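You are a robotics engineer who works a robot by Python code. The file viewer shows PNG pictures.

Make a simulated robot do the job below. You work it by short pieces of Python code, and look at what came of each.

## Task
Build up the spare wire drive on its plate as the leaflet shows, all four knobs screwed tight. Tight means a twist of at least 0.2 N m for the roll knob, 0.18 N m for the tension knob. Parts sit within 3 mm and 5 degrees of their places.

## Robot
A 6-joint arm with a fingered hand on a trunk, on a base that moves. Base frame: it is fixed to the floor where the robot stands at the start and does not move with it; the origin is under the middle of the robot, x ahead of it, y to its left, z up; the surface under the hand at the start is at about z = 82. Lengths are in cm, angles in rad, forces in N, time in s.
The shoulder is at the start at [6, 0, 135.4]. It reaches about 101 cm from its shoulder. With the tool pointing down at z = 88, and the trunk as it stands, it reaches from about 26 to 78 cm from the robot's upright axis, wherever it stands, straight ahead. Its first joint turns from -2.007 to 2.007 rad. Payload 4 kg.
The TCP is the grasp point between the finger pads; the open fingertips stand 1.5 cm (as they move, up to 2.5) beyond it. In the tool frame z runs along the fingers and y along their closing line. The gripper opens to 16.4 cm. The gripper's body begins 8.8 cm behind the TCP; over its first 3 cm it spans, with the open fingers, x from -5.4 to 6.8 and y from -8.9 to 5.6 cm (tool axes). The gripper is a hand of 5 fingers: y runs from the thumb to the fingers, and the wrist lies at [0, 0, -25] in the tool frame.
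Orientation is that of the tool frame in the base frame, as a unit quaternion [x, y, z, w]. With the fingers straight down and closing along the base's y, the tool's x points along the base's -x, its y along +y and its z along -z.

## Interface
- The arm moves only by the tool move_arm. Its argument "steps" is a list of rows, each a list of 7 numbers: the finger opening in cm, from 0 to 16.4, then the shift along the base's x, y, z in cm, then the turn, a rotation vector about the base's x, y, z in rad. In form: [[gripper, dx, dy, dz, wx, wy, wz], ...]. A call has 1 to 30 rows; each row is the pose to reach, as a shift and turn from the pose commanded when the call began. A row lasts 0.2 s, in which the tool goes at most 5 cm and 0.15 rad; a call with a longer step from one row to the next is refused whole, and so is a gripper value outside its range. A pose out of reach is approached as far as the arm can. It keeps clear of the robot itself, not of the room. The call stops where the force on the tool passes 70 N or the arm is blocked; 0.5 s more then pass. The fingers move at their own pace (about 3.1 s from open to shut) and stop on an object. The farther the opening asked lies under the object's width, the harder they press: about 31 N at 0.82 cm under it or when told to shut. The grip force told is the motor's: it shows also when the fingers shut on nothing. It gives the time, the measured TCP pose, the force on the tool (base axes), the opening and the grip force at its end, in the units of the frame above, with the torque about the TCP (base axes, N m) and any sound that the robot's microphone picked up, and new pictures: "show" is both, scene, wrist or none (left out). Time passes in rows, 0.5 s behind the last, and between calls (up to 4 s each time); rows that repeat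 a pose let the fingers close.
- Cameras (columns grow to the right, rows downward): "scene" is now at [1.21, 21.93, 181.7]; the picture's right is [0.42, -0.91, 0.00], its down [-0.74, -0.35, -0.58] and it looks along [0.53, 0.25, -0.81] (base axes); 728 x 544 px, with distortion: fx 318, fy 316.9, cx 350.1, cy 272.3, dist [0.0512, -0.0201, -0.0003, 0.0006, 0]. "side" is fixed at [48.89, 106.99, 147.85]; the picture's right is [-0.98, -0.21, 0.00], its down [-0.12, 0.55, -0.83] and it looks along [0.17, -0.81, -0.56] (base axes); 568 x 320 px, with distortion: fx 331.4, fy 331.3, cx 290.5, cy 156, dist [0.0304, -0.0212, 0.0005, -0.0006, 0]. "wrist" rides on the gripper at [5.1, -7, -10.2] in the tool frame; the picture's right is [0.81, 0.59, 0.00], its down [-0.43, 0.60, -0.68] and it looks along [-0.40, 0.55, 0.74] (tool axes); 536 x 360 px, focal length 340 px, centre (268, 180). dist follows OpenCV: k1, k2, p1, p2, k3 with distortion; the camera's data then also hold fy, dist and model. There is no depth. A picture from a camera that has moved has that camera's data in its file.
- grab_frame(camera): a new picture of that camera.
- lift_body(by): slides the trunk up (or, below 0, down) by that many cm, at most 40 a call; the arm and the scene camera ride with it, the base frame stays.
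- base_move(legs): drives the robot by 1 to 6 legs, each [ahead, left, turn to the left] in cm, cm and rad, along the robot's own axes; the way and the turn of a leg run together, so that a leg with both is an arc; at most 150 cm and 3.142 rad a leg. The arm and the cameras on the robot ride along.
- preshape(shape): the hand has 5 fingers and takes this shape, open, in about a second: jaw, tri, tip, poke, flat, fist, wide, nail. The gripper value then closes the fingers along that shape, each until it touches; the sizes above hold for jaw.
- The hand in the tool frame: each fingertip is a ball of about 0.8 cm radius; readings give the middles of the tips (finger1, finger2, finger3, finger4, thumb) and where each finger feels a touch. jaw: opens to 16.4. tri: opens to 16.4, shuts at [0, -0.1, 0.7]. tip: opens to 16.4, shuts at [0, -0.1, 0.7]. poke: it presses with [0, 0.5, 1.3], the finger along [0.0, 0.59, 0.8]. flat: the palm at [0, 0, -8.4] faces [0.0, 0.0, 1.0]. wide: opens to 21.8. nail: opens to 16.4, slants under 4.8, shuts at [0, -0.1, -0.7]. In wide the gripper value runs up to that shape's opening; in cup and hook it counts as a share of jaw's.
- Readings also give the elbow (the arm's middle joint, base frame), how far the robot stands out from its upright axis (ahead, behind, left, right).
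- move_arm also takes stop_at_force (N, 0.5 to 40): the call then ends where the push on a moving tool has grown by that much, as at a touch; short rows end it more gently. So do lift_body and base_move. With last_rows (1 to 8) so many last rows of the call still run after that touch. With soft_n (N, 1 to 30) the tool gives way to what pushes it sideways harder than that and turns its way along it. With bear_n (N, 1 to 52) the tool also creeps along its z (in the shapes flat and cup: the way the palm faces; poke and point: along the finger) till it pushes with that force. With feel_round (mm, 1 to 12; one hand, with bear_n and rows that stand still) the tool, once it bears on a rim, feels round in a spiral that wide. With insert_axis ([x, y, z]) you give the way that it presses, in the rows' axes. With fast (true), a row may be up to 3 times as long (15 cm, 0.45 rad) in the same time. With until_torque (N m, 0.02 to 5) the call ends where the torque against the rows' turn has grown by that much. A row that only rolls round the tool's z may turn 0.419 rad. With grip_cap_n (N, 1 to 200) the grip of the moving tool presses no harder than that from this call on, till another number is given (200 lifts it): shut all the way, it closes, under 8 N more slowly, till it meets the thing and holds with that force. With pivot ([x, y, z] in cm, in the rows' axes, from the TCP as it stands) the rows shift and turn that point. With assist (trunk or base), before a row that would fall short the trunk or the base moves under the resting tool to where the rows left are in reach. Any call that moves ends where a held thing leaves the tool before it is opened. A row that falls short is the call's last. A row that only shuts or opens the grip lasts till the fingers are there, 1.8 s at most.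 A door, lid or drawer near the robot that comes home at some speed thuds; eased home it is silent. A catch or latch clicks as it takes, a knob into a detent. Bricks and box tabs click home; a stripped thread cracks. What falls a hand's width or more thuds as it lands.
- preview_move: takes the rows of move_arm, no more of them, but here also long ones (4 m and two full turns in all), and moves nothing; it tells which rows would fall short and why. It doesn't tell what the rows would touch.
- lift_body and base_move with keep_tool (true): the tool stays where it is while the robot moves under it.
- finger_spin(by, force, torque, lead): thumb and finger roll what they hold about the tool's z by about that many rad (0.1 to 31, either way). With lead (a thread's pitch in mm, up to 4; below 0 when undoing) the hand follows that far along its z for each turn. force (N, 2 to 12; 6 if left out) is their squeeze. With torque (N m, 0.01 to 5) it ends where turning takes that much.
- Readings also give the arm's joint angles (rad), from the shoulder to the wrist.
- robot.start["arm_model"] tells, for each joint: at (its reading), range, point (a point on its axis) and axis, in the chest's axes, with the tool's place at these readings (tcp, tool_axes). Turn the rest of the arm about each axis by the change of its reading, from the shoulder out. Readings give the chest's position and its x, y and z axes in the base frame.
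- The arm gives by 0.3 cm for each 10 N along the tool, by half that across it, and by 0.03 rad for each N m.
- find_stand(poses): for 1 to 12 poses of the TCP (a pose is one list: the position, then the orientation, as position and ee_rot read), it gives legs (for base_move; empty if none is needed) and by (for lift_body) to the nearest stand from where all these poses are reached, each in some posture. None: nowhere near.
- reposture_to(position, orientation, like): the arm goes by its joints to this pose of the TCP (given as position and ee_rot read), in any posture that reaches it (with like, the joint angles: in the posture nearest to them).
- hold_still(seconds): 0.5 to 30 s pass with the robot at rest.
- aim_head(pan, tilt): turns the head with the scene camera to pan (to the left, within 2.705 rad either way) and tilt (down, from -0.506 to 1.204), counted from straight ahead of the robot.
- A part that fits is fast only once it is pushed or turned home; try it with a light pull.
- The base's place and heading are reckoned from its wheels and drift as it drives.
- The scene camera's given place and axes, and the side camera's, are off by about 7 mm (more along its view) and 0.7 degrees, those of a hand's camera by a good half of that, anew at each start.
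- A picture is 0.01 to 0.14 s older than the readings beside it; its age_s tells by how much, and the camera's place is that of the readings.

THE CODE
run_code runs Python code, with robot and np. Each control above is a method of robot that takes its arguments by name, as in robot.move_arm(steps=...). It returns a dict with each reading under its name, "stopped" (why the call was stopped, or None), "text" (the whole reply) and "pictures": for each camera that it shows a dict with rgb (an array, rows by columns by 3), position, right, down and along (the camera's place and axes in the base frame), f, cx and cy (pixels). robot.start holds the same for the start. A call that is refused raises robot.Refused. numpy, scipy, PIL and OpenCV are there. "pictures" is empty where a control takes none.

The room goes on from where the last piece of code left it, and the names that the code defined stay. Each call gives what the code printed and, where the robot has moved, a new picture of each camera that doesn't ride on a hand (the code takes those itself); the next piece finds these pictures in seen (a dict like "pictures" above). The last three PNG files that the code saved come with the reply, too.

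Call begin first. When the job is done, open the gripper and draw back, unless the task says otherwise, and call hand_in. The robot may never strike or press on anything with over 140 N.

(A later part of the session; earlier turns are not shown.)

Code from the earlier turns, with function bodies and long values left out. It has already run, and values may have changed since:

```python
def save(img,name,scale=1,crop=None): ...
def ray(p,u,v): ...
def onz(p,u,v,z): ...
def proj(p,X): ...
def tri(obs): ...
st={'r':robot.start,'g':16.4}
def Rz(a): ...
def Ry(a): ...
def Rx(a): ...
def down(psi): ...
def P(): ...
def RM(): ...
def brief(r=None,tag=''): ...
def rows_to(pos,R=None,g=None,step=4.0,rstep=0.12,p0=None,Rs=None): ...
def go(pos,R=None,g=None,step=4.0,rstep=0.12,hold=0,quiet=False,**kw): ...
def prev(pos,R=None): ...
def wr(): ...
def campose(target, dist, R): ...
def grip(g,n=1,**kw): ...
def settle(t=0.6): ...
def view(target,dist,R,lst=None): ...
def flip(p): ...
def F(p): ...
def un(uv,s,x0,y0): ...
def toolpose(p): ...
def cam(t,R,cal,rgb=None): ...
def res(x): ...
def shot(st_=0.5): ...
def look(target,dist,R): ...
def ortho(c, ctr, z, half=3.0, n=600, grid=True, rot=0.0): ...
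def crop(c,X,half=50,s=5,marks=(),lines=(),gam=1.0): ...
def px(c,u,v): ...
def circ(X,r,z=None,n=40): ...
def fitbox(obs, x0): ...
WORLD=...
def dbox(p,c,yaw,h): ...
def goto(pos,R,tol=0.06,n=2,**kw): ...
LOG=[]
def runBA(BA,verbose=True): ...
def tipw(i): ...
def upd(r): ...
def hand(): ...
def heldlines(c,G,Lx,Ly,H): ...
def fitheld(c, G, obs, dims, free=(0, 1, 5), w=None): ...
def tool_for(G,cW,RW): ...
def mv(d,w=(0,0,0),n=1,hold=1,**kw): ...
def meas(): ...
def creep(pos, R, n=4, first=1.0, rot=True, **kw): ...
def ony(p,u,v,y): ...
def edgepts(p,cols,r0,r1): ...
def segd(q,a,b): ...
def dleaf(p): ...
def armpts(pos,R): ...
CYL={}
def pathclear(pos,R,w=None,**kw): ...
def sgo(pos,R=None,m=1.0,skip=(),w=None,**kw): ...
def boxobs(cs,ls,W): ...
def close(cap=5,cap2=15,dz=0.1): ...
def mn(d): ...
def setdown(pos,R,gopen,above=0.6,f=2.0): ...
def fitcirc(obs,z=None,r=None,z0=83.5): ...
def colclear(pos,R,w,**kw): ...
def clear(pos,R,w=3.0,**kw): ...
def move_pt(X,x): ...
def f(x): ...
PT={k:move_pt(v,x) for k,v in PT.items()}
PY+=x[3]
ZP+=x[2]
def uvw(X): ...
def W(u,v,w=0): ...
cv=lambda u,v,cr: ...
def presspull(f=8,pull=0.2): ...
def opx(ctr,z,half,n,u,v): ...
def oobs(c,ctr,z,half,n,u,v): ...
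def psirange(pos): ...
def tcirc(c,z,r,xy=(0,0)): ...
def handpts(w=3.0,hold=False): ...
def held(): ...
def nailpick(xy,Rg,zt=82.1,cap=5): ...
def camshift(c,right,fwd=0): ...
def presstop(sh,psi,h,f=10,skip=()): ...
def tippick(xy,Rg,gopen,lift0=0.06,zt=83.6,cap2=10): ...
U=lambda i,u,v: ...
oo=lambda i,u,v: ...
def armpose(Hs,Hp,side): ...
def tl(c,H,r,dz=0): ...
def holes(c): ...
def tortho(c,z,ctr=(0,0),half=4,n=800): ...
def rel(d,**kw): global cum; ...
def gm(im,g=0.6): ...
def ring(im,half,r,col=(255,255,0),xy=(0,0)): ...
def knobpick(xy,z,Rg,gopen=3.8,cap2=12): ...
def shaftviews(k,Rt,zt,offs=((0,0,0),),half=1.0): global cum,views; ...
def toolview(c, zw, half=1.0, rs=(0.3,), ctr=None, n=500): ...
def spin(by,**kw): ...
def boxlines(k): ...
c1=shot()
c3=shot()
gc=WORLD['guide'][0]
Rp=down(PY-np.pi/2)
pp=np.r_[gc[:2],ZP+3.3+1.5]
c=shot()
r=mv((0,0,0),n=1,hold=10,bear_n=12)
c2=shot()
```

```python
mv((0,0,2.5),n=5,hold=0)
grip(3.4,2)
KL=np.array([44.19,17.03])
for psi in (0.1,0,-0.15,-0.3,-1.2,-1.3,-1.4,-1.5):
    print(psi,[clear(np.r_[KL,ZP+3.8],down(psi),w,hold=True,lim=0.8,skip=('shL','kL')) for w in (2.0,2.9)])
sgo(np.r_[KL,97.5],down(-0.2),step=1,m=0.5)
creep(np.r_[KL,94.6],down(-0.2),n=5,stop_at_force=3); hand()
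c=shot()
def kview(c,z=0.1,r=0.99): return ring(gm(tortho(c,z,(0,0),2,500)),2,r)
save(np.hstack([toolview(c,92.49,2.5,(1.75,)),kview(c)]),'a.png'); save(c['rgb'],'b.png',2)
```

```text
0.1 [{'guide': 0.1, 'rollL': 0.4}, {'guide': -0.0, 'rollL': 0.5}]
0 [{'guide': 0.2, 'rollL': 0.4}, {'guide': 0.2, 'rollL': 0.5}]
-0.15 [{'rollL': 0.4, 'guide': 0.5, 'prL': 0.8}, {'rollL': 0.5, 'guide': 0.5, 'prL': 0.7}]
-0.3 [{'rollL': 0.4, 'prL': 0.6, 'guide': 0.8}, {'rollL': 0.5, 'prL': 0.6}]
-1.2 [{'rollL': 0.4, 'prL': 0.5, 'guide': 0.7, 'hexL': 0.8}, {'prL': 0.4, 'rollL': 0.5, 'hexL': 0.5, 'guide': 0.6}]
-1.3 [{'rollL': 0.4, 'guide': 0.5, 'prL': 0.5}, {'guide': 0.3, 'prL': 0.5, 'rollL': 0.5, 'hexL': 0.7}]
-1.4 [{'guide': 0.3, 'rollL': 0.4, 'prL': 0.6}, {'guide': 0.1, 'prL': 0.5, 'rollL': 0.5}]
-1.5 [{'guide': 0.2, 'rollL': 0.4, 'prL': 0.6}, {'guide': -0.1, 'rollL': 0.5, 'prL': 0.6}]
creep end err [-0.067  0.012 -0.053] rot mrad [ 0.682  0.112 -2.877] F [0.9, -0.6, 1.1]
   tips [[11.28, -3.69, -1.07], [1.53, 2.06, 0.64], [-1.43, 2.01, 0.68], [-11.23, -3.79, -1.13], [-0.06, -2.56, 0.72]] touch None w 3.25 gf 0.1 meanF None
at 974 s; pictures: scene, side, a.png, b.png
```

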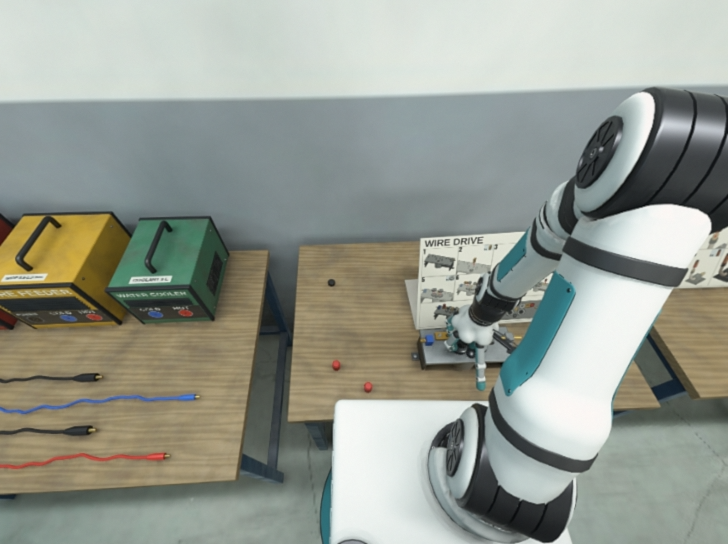

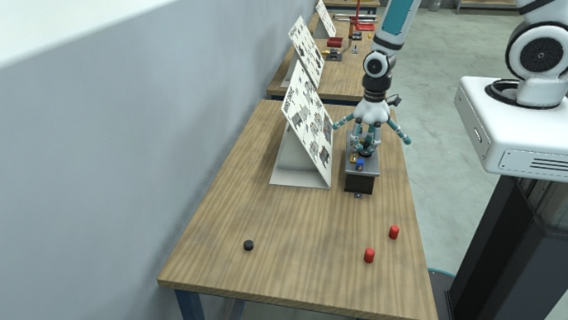

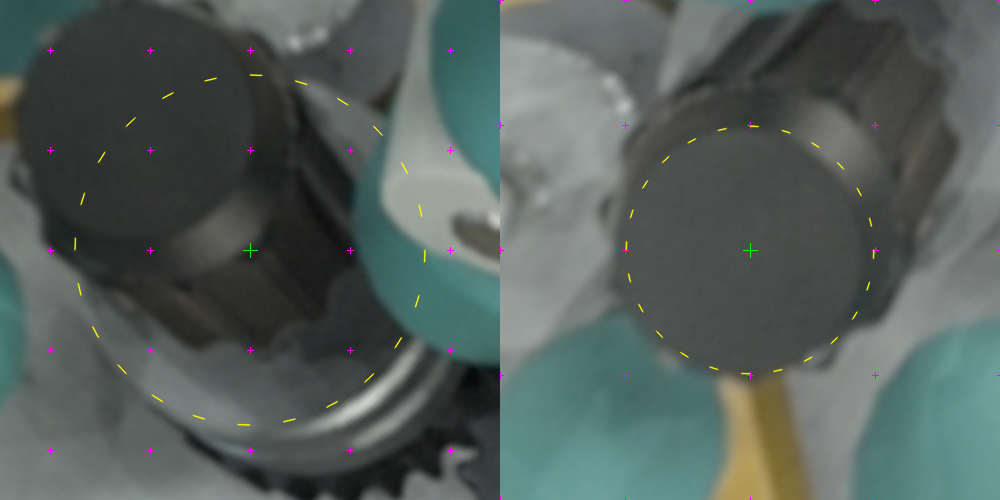

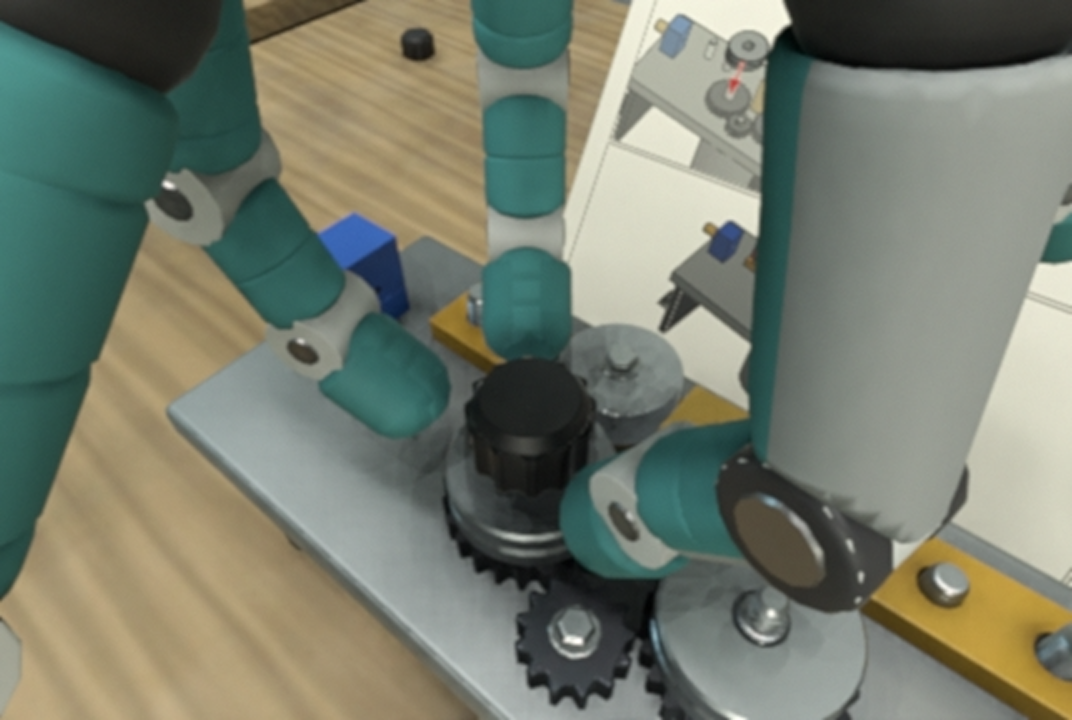

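```python
def psi_now():
    R=RM(); return np.arctan2(-R[1,0],-R[0,0])
def wrapd(a): return (a+np.pi)%(2*np.pi)-np.pi
def line(tag):
    r=st['r']; print(f"{tag}: t {r['time_s']} pos {r['position']} psi {psi_now():.3f} F {r.get('mean force') or r['force']} Tz {r['wrist_torque'][2]} w {r['width']} gf {r['gripper_force']} touch {[int(t is not None) for t in (r.get('touch') or [None]*5)]} {'STOP' if r['stopped'] else ''}")
def stroke(a,b,cap=8,tq=0.08,bear=None,gopen=2.9,rate=0.1,back=True):
    # close at a, turn clockwise to b, open, return to a
    d=wrapd(a-psi_now())
    if abs(d)>0.02: mv((0,0,0),(0,0,d),n=int(np.ceil(abs(d)/0.2)),hold=0)
    grip(0,4,grip_cap_n=cap); line(' shut')
    t=st['r'].get('touch'); assert t and t[4] is not None
    kw=dict(until_torque=tq)
    if bear: kw['bear_n']=bear
    r=mv((0,0,0),(0,0,b-a),n=int(np.ceil(abs(b-a)/rate)),hold=0,**kw); line(' turn')
    assert 'heard' not in r['text'], r['text']
    if r['stopped']: return False
    grip(gopen,2)
    if back: r=mv((0,0,0),(0,0,a-b),n=int(np.ceil(abs(b-a)/0.2)),hold=0); assert 'heard' not in r['text']
    return True
mv((0.06,0,0))
ks=[shot()]
for i in range(3):
    ok=stroke(-0.2,-1.25,bear=2)
    if not ok: break
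    ks.append(shot()); print(ks[-1]['tcp'])
def wview(c,xy,z,r,half=1.6,n=400): return ring(gm(ortho(c,xy,z,half,n)),half,r)
save(np.hstack([wview(k,KL,94.5,0.99) for k in ks]),'a.png'); save(ks[-1]['rgb'],'b.png',2)
```

```text
shut: t 976.3 pos [44.04, 16.96, 94.47] psi -0.202 F [0.12, -0.46, 0.15] Tz -0.01 w 2.09 gf 6.4 touch [0, 1, 1, 0, 1] 
 turn: t 979.0 pos [44.05, 17.11, 94.39] psi -1.250 F [0.6, -2.1, 2.1] Tz 0.01 w 2.12 gf 8.0 touch [0, 1, 1, 0, 1] 
[44.177 17.02  94.441]
 shut: t 984.6 pos [44.16, 17.04, 94.45] psi -0.202 F [0.25, -0.19, -0.03] Tz 0.04 w 1.85 gf 5.8 touch [0, 1, 1, 0, 1] 
 turn: t 987.2 pos [44.26, 17.21, 94.36] psi -1.253 F [-0.1, 0.2, 2.0] Tz 0.02 w 1.93 gf 8.2 touch [0, 1, 1, 0, 1] 
[44.115 17.134 94.21 ]
 shut: t 992.9 pos [44.04, 17.11, 94.25] psi -0.200 F [0.04, -0.22, 0.04] Tz -0.01 w 1.94 gf 7.9 touch [0, 1, 1, 0, 1] 
 turn: t 995.6 pos [44.27, 17.24, 94.26] psi -1.257 F [-0.6, -0.9, 1.4] Tz 0.02 w 1.91 gf 8.4 touch [0, 1, 1, 0, 1] 
[44.148 17.003 94.136]
at 999 s; pictures: scene, side, a.png, b.png
```

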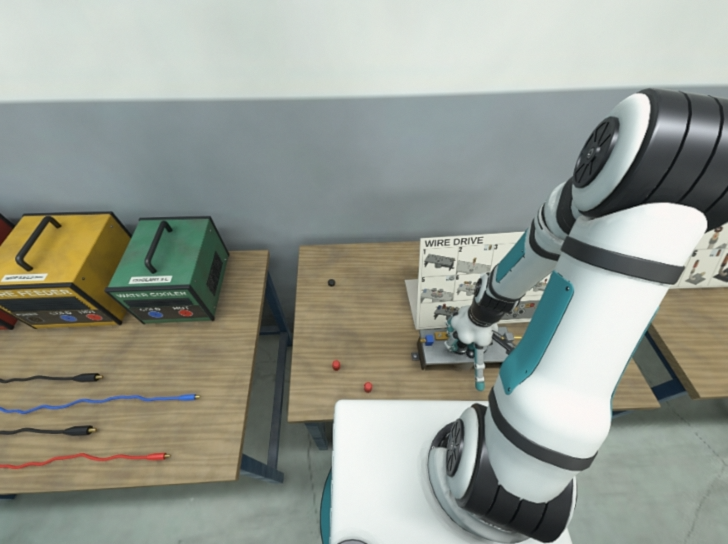

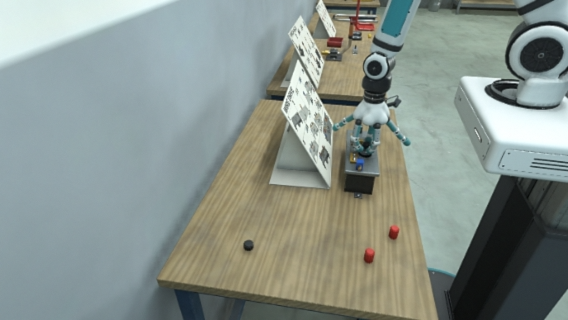

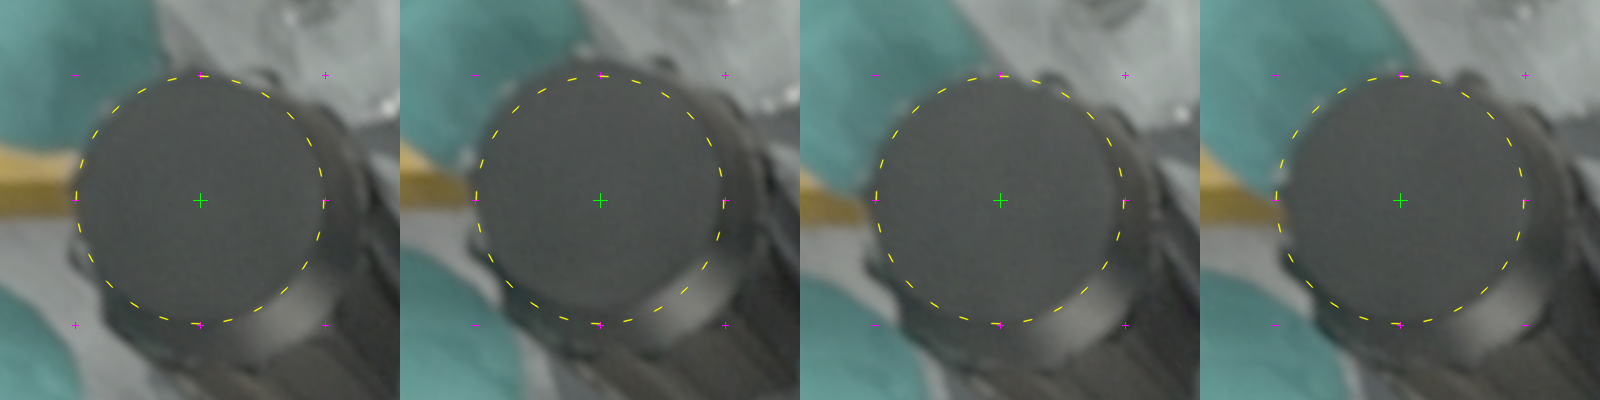

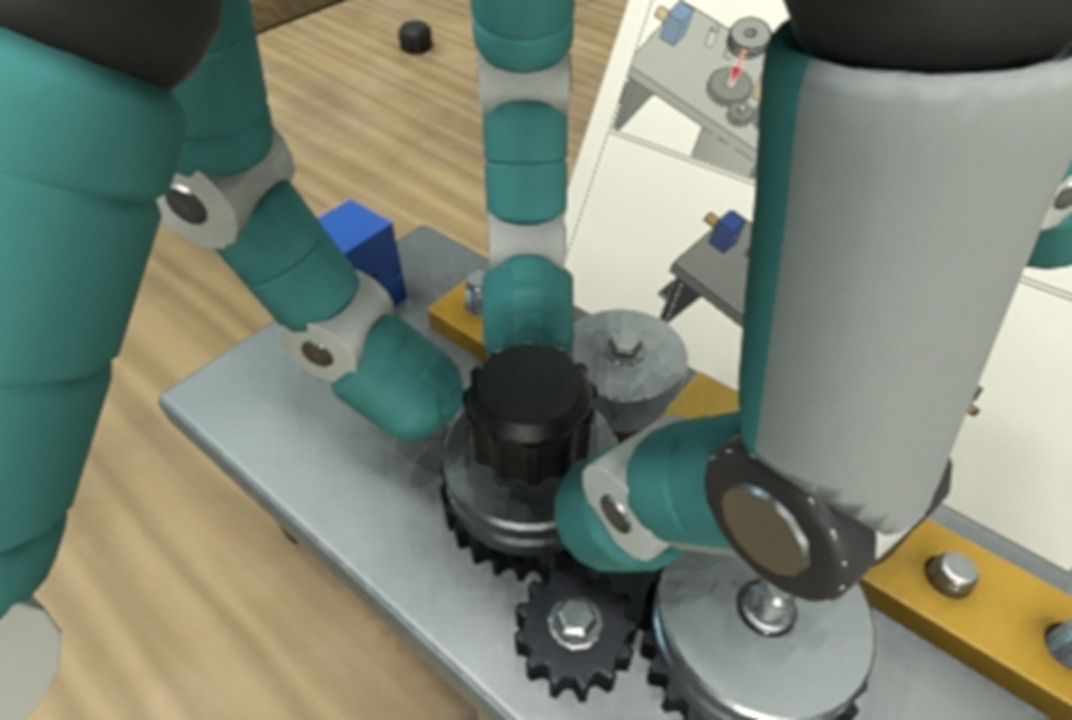

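```python
mv((0,0,0.3),n=1,hold=1)
mv((0,0,0),(0,0,-0.5),n=3,hold=0)
grip(0,5,grip_cap_n=10); line('shut')
c0=shot()
r=mv((0,0,0.25),n=5,hold=4); line('pull')
c1=shot()
r=mv((0,0,-0.25),n=3,hold=3); line('back')
grip(2.9,2)
save(np.hstack([wview(k,KL,92.49,1.75,2.6,600) for k in (c0,c1)]),'a.png')
```

```text
shut: t 1002.6 pos [44.14, 17.06, 94.45] psi -0.698 F [-0.08, 0.09, 0.08] Tz 0.0 w 1.99 gf 9.6 touch [0, 1, 1, 0, 1] 
pull: t 1005.0 pos [44.14, 17.08, 94.54] psi -0.700 F [-0.4, -1.52, -3.31] Tz 0.01 w 1.99 gf 9.8 touch [0, 1, 1, 0, 1] 
back: t 1007.3 pos [44.16, 17.09, 94.5] psi -0.698 F [-0.86, -0.76, -0.09] Tz 0.02 w 1.97 gf 10.4 touch [0, 1, 1, 0, 1]
at 1009 s; pictures: scene, side, a.png
```

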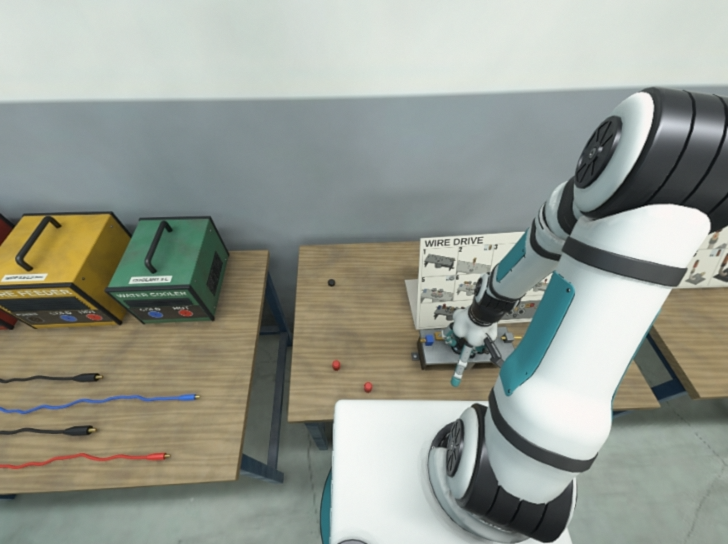

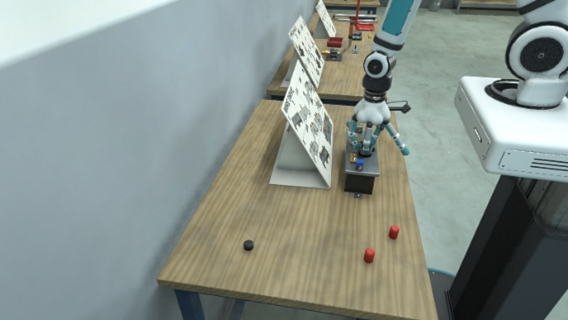

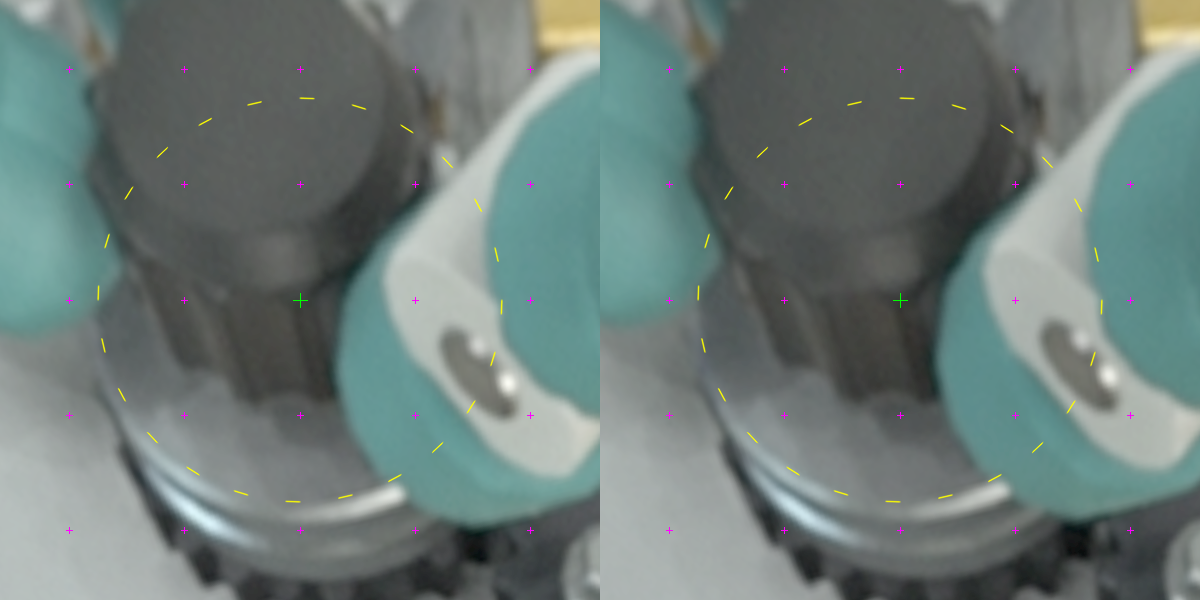

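```python
ks=[]
for i in range(9):
    ok=stroke(-0.2,-1.25,tq=0.09)
    if not ok: break
    mv((0,0,-0.015),hold=0)
    if i%3==2: ks.append(shot())
ks.append(shot())
save(np.hstack([wview(k,KL,92.49,1.75,2.6,400) for k in ks]),'a.png')
```

```text
shut: t 1012.4 pos [44.11, 17.02, 94.33] psi -0.204 F [0.13, -0.12, 0.24] Tz 0.01 w 2.16 gf 7.7 touch [0, 1, 1, 0, 1] 
 turn: t 1015.0 pos [44.24, 17.14, 94.38] psi -1.253 F [-0.3, 2.1, -0.6] Tz 0.01 w 2.11 gf 8.7 touch [0, 1, 1, 0, 1] 
 shut: t 1020.4 pos [44.28, 17.05, 94.44] psi -0.204 F [0.02, -1.34, 0.21] Tz 0.01 w 1.87 gf 8.1 touch [0, 1, 1, 0, 1] 
 turn: t 1023.1 pos [44.31, 17.03, 94.42] psi -1.257 F [0.2, -0.7, -0.1] Tz 0.03 w 1.94 gf 8.1 touch [0, 1, 1, 0, 1] 
 shut: t 1028.7 pos [44.3, 17.03, 94.43] psi -0.204 F [-0.21, -0.63, 0.14] Tz 0.04 w 1.88 gf 6.8 touch [0, 1, 1, 0, 1] 
 turn: t 1031.3 pos [44.32, 17.04, 94.41] psi -1.257 F [0.5, -2.1, -0.5] Tz 0.04 w 1.93 gf 7.8 touch [0, 1, 1, 0, 1] 
 shut: t 1037.3 pos [44.14, 17.13, 94.36] psi -0.208 F [-0.08, -1.15, 0.2] Tz -0.03 w 1.96 gf 8.0 touch [0, 1, 1, 0, 1] 
 turn: t 1039.9 pos [44.27, 17.15, 94.45] psi -1.260 F [2.0, -1.1, -0.3] Tz 0.04 w 1.96 gf 8.4 touch [0, 1, 1, 0, 1] 
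 shut: t 1045.6 pos [44.16, 17.03, 94.36] psi -0.206 F [-0.05, -0.78, 0.03] Tz 0.0 w 1.87 gf 7.2 touch [0, 1, 1, 0, 1] 
 turn: t 1048.2 pos [44.15, 17.04, 94.34] psi -1.257 F [1.6, -1.2, 0.1] Tz 0.02 w 1.91 gf 7.6 touch [0, 1, 1, 0, 1] 
 shut: t 1054.1 pos [43.99, 16.98, 94.37] psi -0.202 F [0.32, -0.12, 0.11] Tz -0.01 w 2.19 gf 6.7 touch [0, 1, 1, 0, 1] 
 turn: t 1056.7 pos [44.26, 17.08, 94.44] psi -1.253 F [0.5, 0.8, -0.3] Tz 0.02 w 2.16 gf 8.0 touch [0, 1, 1, 0, 1] 
 shut: t 1062.6 pos [44.25, 17.04, 94.29] psi -0.206 F [0.06, -0.84, 0.21] Tz 0.01 w 1.96 gf 8.6 touch [0, 1, 1, 0, 1] 
 turn: t 1065.2 pos [44.26, 17.04, 94.28] psi -1.257 F [0.1, -1.0, -0.3] Tz 0.05 w 2.02 gf 7.7 touch [0, 1, 1, 0, 1] 
 shut: t 1070.7 pos [44.07, 17.07, 94.37] psi -0.206 F [0.2, -0.23, 0.27] Tz -0.03 w 1.83 gf 6.7 touch [0, 1, 1, 0, 1] 
 turn: t 1073.3 pos [44.2, 17.08, 94.41] psi -1.253 F [1.3, 1.1, -0.3] Tz 0.04 w 1.79 gf 8.1 touch [0, 1, 1, 0, 1] 
 shut: t 1079.0 pos [44.38, 17.03, 94.32] psi -0.204 F [0.12, -0.32, -0.07] Tz -0.01 w 2.03 gf 8.7 touch [0, 1, 1, 0, 1] 
 turn: t 1081.7 pos [44.39, 17.0, 94.31] psi -1.251 F [1.3, -0.9, -0.2] Tz 0.04 w 2.02 gf 8.1 touch [0, 1, 1, 0, 1]
at 1087 s; pictures: scene, side, a.png
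```

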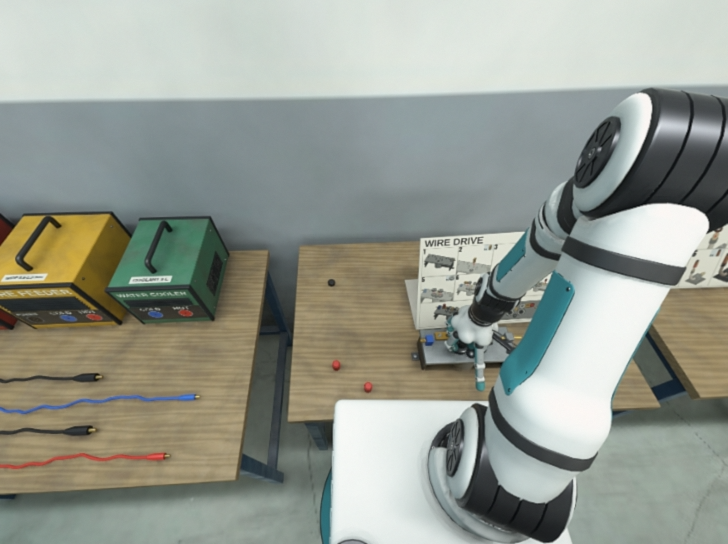

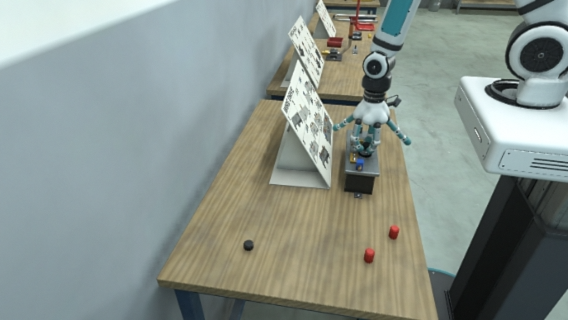

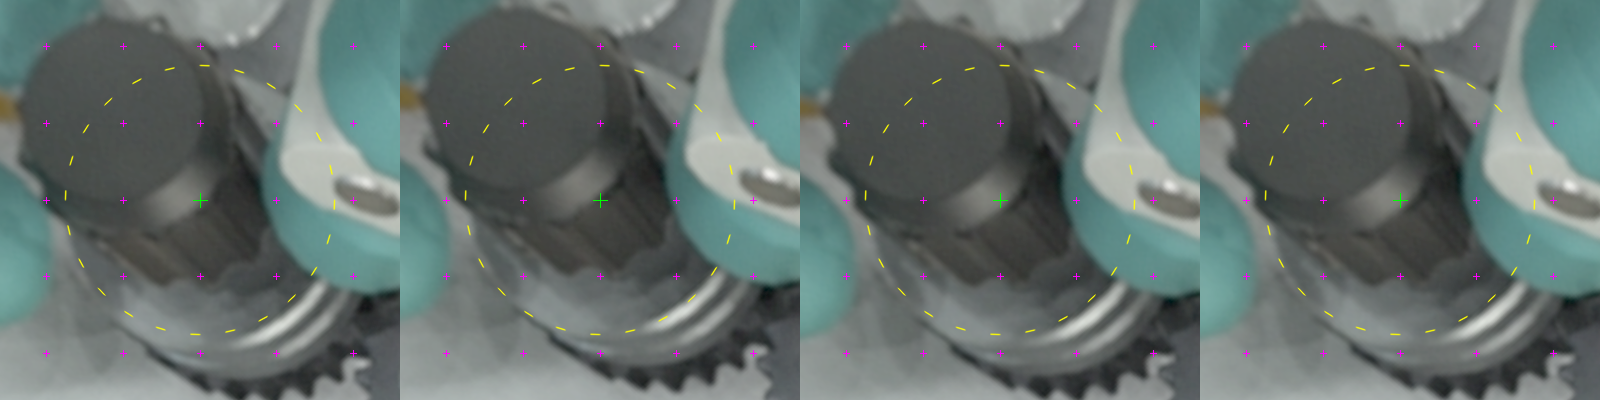

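```python
k0=ks[0]; ks=[]
for i in range(9):
    ok=stroke(-0.2,-1.25,tq=0.09)
    if not ok: break
    mv((0,0,-0.008),hold=0)
ks.append(shot())
save(np.hstack([wview(k,KL,92.49,1.75,2.6,700) for k in [k0]+ks]),'a.png')
```

```text
shut: t 1088.4 pos [44.17, 17.07, 94.32] psi -0.202 F [-0.09, -0.65, 0.03] Tz 0.03 w 2.04 gf 8.3 touch [0, 1, 1, 0, 1] 
 turn: t 1091.0 pos [44.17, 17.13, 94.27] psi -1.253 F [1.2, -1.1, 0.3] Tz 0.02 w 1.99 gf 8.0 touch [0, 1, 1, 0, 1] 
 shut: t 1096.4 pos [44.15, 17.09, 94.26] psi -0.208 F [-0.63, -1.08, 0.23] Tz 0.05 w 1.92 gf 7.9 touch [0, 1, 1, 0, 1] 
 turn: t 1099.1 pos [44.12, 17.09, 94.23] psi -1.250 F [1.2, -1.8, -0.7] Tz 0.03 w 1.98 gf 7.7 touch [0, 1, 1, 0, 1] 
 shut: t 1104.9 pos [44.13, 17.04, 94.24] psi -0.204 F [-0.28, -1.39, 0.13] Tz 0.04 w 1.8 gf 7.3 touch [0, 1, 1, 0, 1] 
 turn: t 1107.5 pos [44.16, 17.05, 94.24] psi -1.257 F [-0.5, -1.3, -0.6] Tz 0.02 w 1.77 gf 8.3 touch [0, 1, 1, 0, 1] 
 shut: t 1113.2 pos [44.12, 17.0, 94.21] psi -0.208 F [0.38, -0.17, -0.06] Tz 0.01 w 2.3 gf 7.8 touch [0, 1, 1, 0, 1] 
 turn: t 1115.8 pos [44.13, 17.06, 94.21] psi -1.257 F [2.3, -0.6, 0.6] Tz 0.01 w 2.26 gf 8.3 touch [0, 1, 1, 0, 1] 
 shut: t 1120.7 pos [44.15, 17.19, 94.18] psi -0.202 F [-0.09, 0.2, 0.49] Tz 0.01 w 2.16 gf 5.4 touch [0, 1, 1, 0, 1] 
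 turn: t 1123.4 pos [44.22, 17.16, 94.19] psi -1.254 F [1.0, 0.3, -0.3] Tz 0.03 w 2.09 gf 5.6 touch [0, 1, 1, 0, 1] 
 shut: t 1129.1 pos [44.12, 17.07, 94.21] psi -0.206 F [0.22, -0.18, 0.47] Tz 0.0 w 2.0 gf 5.8 touch [0, 1, 1, 0, 1] 
 turn: t 1131.8 pos [44.2, 17.03, 94.37] psi -1.257 F [3.0, 1.9, -0.5] Tz 0.02 w 2.08 gf 8.4 touch [0, 1, 1, 0, 1] 
 shut: t 1137.1 pos [44.1, 17.04, 94.19] psi -0.202 F [-0.08, -0.42, 0.24] Tz -0.01 w 1.84 gf 8.3 touch [0, 1, 1, 0, 1] 
 turn: t 1139.7 pos [44.14, 17.09, 94.19] psi -1.254 F [0.2, -0.8, 0.3] Tz 0.02 w 1.84 gf 7.8 touch [0, 1, 1, 0, 1] 
 shut: t 1145.2 pos [44.08, 17.04, 94.26] psi -0.210 F [-0.1, -0.93, 0.49] Tz 0.0 w 2.03 gf 6.9 touch [0, 1, 1, 0, 1] 
 turn: t 1147.8 pos [44.12, 17.06, 94.22] psi -1.253 F [0.5, -1.1, 1.2] Tz 0.04 w 2.02 gf 8.2 touch [0, 1, 1, 0, 1] 
 shut: t 1153.0 pos [44.17, 17.15, 94.27] psi -0.202 F [0.15, -0.43, 0.23] Tz 0.02 w 2.28 gf 7.8 touch [0, 1, 1, 0, 1] 
 turn: t 1155.6 pos [44.05, 16.99, 94.36] psi -1.253 F [0.2, -1.5, 0.1] Tz 0.03 w 2.14 gf 7.7 touch [0, 1, 1, 0, 1]
at 1160 s; pictures: scene, side, a.png
```

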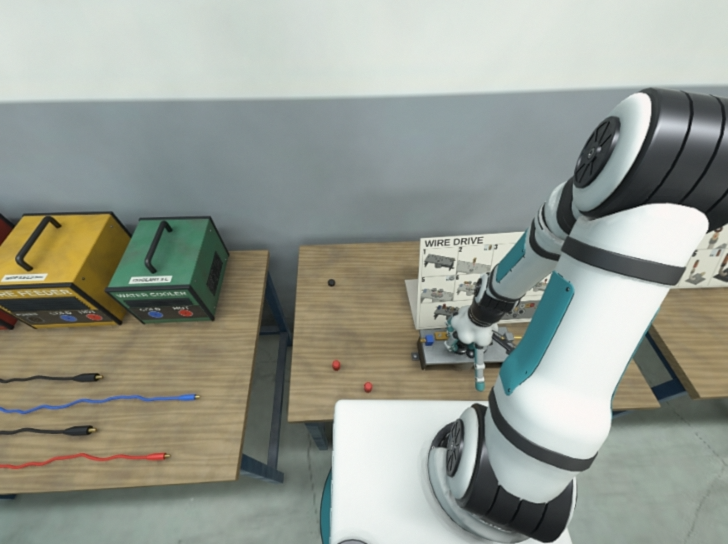

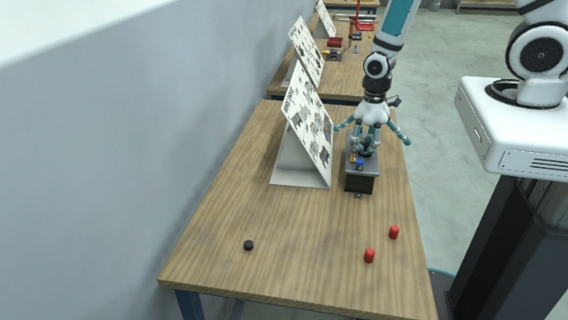

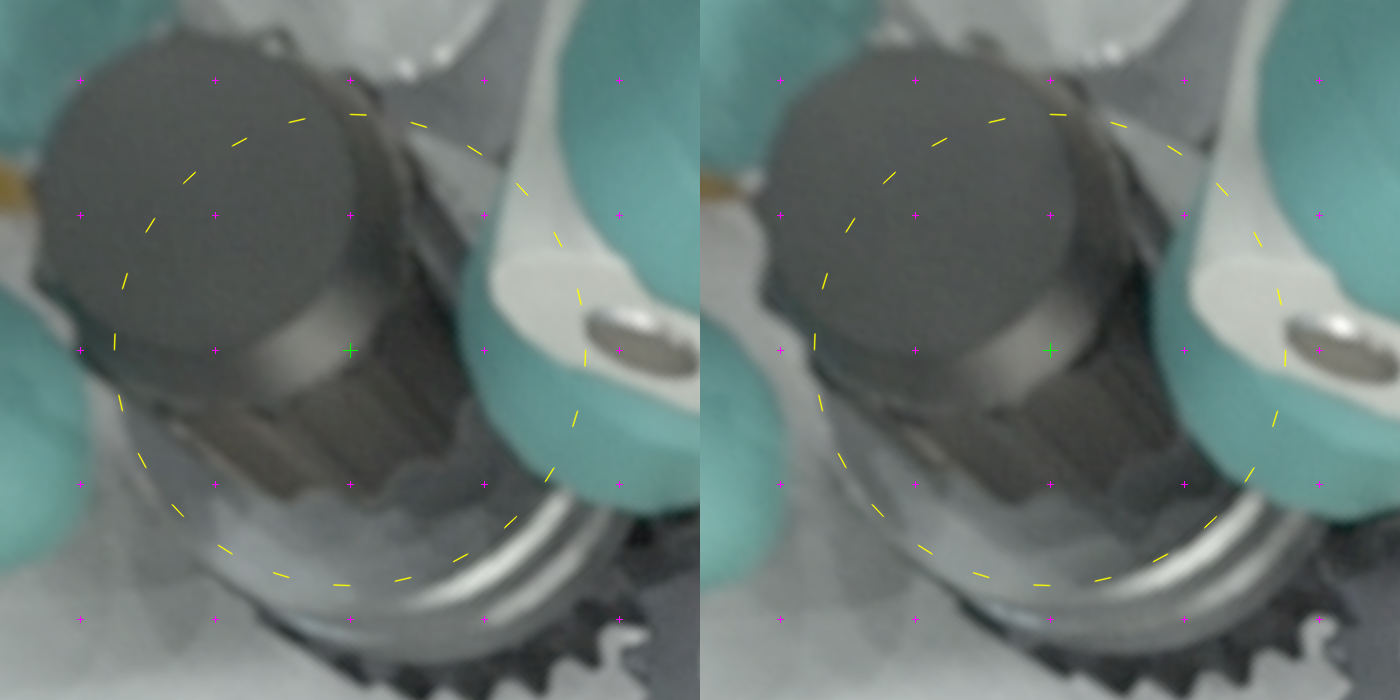

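```python
for i in range(7):
    ok=stroke(-0.2,-1.25,tq=0.09)
    if not ok: break
r=robot.hold_still(seconds=1); upd(r); line('hold'); hand()
ks=[shot()]
save(np.hstack([wview(k,KL,92.49,1.75,2.6,700) for k in ks]),'a.png')
```

```text
shut: t 1161.7 pos [44.1, 17.11, 94.36] psi -0.204 F [0.23, -0.08, 0.2] Tz 0.02 w 2.05 gf 6.4 touch [0, 1, 1, 0, 1] 
 turn: t 1164.3 pos [44.15, 17.03, 94.28] psi -1.254 F [1.3, 1.6, -0.8] Tz 0.05 w 1.94 gf 7.7 touch [0, 1, 1, 0, 1] 
 shut: t 1169.2 pos [44.12, 17.08, 94.24] psi -0.202 F [0.03, -0.49, 0.23] Tz 0.01 w 1.84 gf 5.6 touch [0, 1, 1, 0, 1] 
   >> stopped in row 11: the torque grew by the amount asked; the commanded pose is now the measured one
 turn: t 1173.4 pos [44.15, 17.12, 94.32] psi -1.250 F [-0.7, 1.6, -0.3] Tz 0.12 w 1.84 gf 7.8 touch [0, 1, 1, 0, 1] STOP
hold: t 1174.4 pos [44.14, 17.13, 94.32] psi -1.250 F [-0.64, 1.36, -0.06] Tz 0.11 w 1.84 gf 7.8 touch [0, 1, 1, 0, 1] 
   tips [[8.92, -2.92, 0.42], [1.11, 1.38, 0.69], [-1.24, 1.47, 0.7], [-8.9, -2.91, 0.49], [0.08, -1.88, 0.79]] touch [None, [0.65, 1.01, 0.66], [-0.71, 1.07, 0.75], None, [-0.12, -1.15, 0.68]] w 1.84 gf 7.8 meanF [-0.64, 1.36, -0.06]
at 1175 s; pictures: scene, side, a.png
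```

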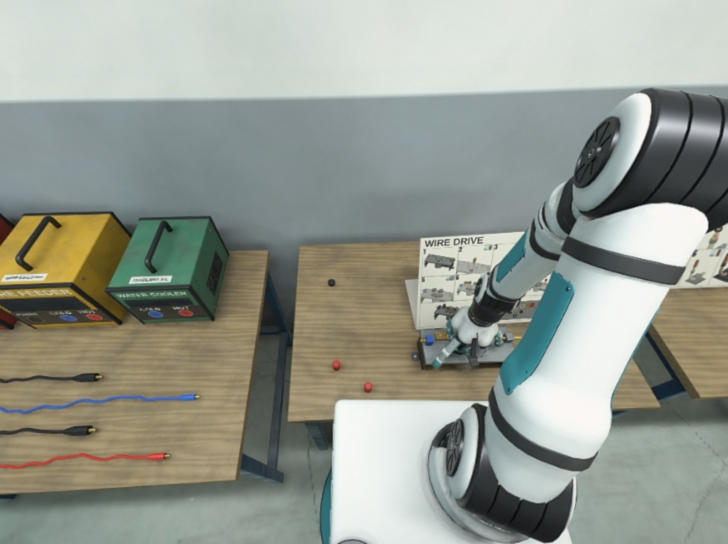

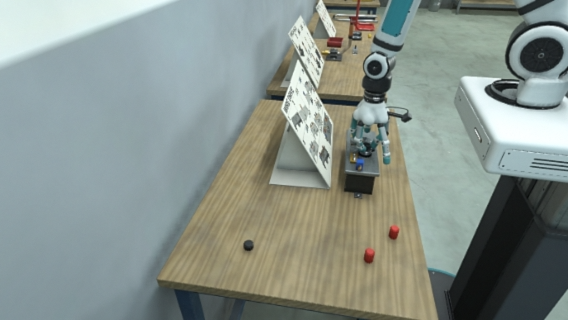

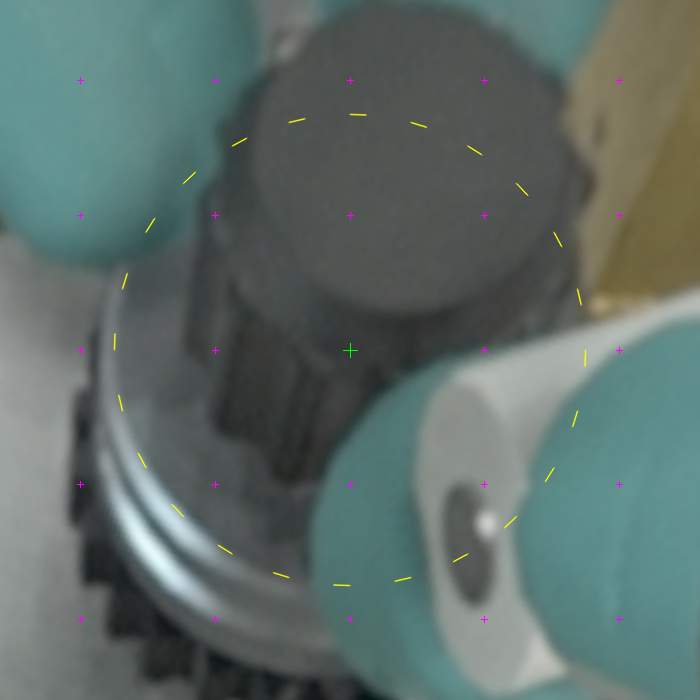

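```python
def tz(n=3):
    v=[]
    for i in range(n):
        r=robot.hold_still(seconds=0.5); upd(r); v.append(r['wrist_torque'][2])
    return float(np.mean(v))
def tighten(a,b,target,cap=22,gopen=2.9,step=0.05,dz=0.0):
    grip(gopen,2)
    d=wrapd(a-psi_now())
    mv((0,0,dz),(0,0,d),n=max(1,int(np.ceil(abs(d)/0.2))),hold=1)
    t0=tz(4)
    grip(0,5,grip_cap_n=8); mv((0,0,0),hold=5,grip_cap_n=cap); line('shut'); print('zero',t0,'after grip',tz(2))
    tot=0
    while tot<abs(b-a):
        r=mv((0,0,0),(0,0,-step),n=1,hold=0); tot+=step
        assert 'heard' not in r['text'], r['text']
        t=(r['wrist_torque'][2]+2*tz(2))/3-t0
        print(f"  turned {tot:.2f} T {t:.3f} gf {st['r']['gripper_force']} w {st['r']['width']} F {st['r'].get('mean force')} touch {[int(t is not None) for t in (st['r'].get('touch') or [None]*5)]}")
        if t>=target: print('confirm',tz(5)-t0); hand(); return True
    return False
ok=tighten(-0.3,-1.15,0.27,dz=-0.05); print(ok)
```

```text
shut: t 1183.3 pos [44.04, 17.1, 94.21] psi -0.297 F [0.15, 0.06, -0.2] Tz -0.04 w 2.12 gf 15.7 touch [0, 1, 1, 0, 1] 
zero -0.0024999999999999996 after grip -0.01
  turned 0.05 T 0.029 gf 15.6 w 2.08 F [0.95, 1.31, -0.07] touch [0, 1, 1, 0, 1]
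  turned 0.10 T 0.099 gf 22.2 w 2.11 F [-0.11, -0.39, 0.29] touch [0, 1, 1, 0, 1]
  turned 0.15 T 0.112 gf 22.1 w 2.11 F [-0.03, -1.14, -0.16] touch [0, 1, 1, 0, 1]
  turned 0.20 T 0.206 gf 21.5 w 2.11 F [-0.46, -1.61, 0.0] touch [0, 1, 1, 0, 1]
  turned 0.25 T 0.286 gf 22.0 w 2.09 F [2.13, -0.97, -0.2] touch [0, 1, 1, 0, 1]
confirm 0.29850000000000004
   tips [[8.96, -2.87, 0.54], [1.13, 1.37, 0.62], [-1.01, 1.41, 0.67], [-8.87, -2.84, 0.46], [-0.04, -1.85, 0.64]] touch [None, [0.84, 0.88, 0.6], [-0.77, 1.07, 0.76], None, [-0.01, -1.33, 0.6]] w 2.09 gf 21.7 meanF [0.16, -1.59, 0.06]
True
at 1195 s; pictures: scene, side
```

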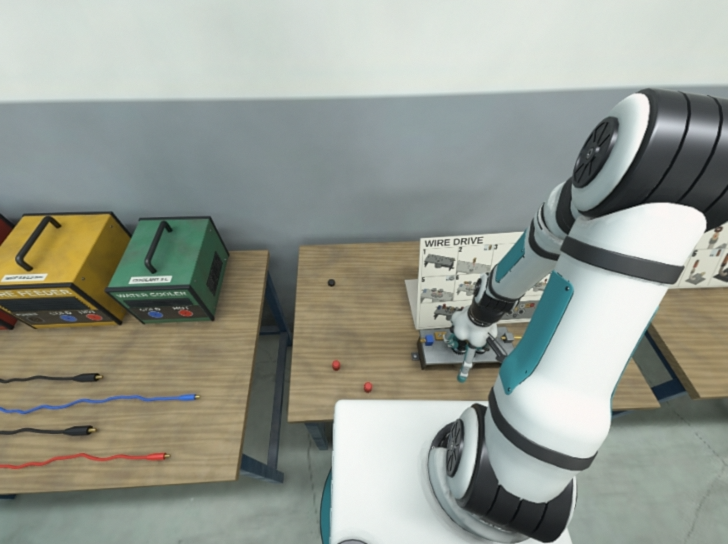

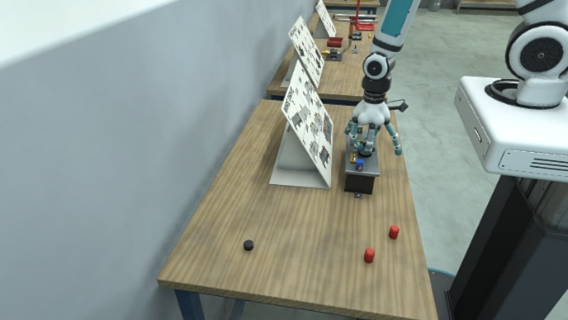

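```python
grip(3.1,3); line('open')
r=mv((0,0,2.7),n=6,hold=0,stop_at_force=5); line('up')
CYL['kL']=(np.r_[PT['shL'][:2],ZP+3.7],1.25)
c=shot(); save(c['rgb'],'c.png',2)
for psi in np.arange(-3.2,-1.5,0.1):
    print(f'{psi:.1f}',[clear(np.r_[PT['shR'][:2],ZP+3.75],down(psi),w,hold=True,lim=0.7,skip=('shR','rollR','prR')) for w in (2.0,2.9)])
grip(4.2,1)
sgo(np.array([45,20,100.5]),down(-0.73),m=0.5)
sgo(np.array([46,38,100.5]),down(-0.73))
sgo(np.array([62,50,96.]),down(-0.73))
sgo(np.array([70.9,52.9,87.2]),down(-0.73))
c=shot(); save(wview(c,(70.9,53.3),83.77,0.99,2,800),'b.png')
```

```text
open: t 1196.8 pos [44.06, 17.18, 94.23] psi -0.545 F [-0.05, -0.6, 0.1] Tz 0.02 w 3.04 gf 0.1 touch [0, 0, 0, 0, 0] 
up: t 1198.4 pos [44.09, 17.01, 96.96] psi -0.545 F [0.0, 0.5, -0.1] Tz -0.03 w 3.04 gf 0.1 touch [0, 0, 0, 0, 0] 
-3.2 [{'guide': -0.0}, {'guide': -0.1, 'kL': 0.5}]
-3.1 [{'guide': 0.2}, {'guide': 0.1, 'kL': 0.5}]
-3.0 [{'guide': 0.3}, {'guide': 0.3, 'kL': 0.5}]
-2.9 [{'guide': 0.5}, {'guide': 0.6, 'kL': 0.6}]
-2.8 [{'guide': 0.7}, {}]
-2.7 [{}, {}]
-2.6 [{}, {'hexR': 0.7}]
-2.5 [{}, {'hexR': 0.5}]
-2.4 [{}, {'hexR': 0.4}]
-2.3 [{'hexR': 0.7}, {'hexR': 0.3}]
-2.2 [{'hexR': 0.6}, {'hexR': 0.3}]
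-2.1 [{'hexR': 0.6}, {'hexR': 0.3}]
-2.0 [{'hexR': 0.7}, {'hexR': 0.3}]
-1.9 [{}, {'hexR': 0.4, 'guide': 0.7}]
-1.8 [{'guide': 0.6}, {'guide': 0.4, 'hexR': 0.6}]
-1.7 [{'guide': 0.4}, {'guide': 0.2}]
-1.6 [{'guide': 0.2}, {'guide': -0.0}]
at 1208 s; pictures: scene, side, c.png, b.png
```

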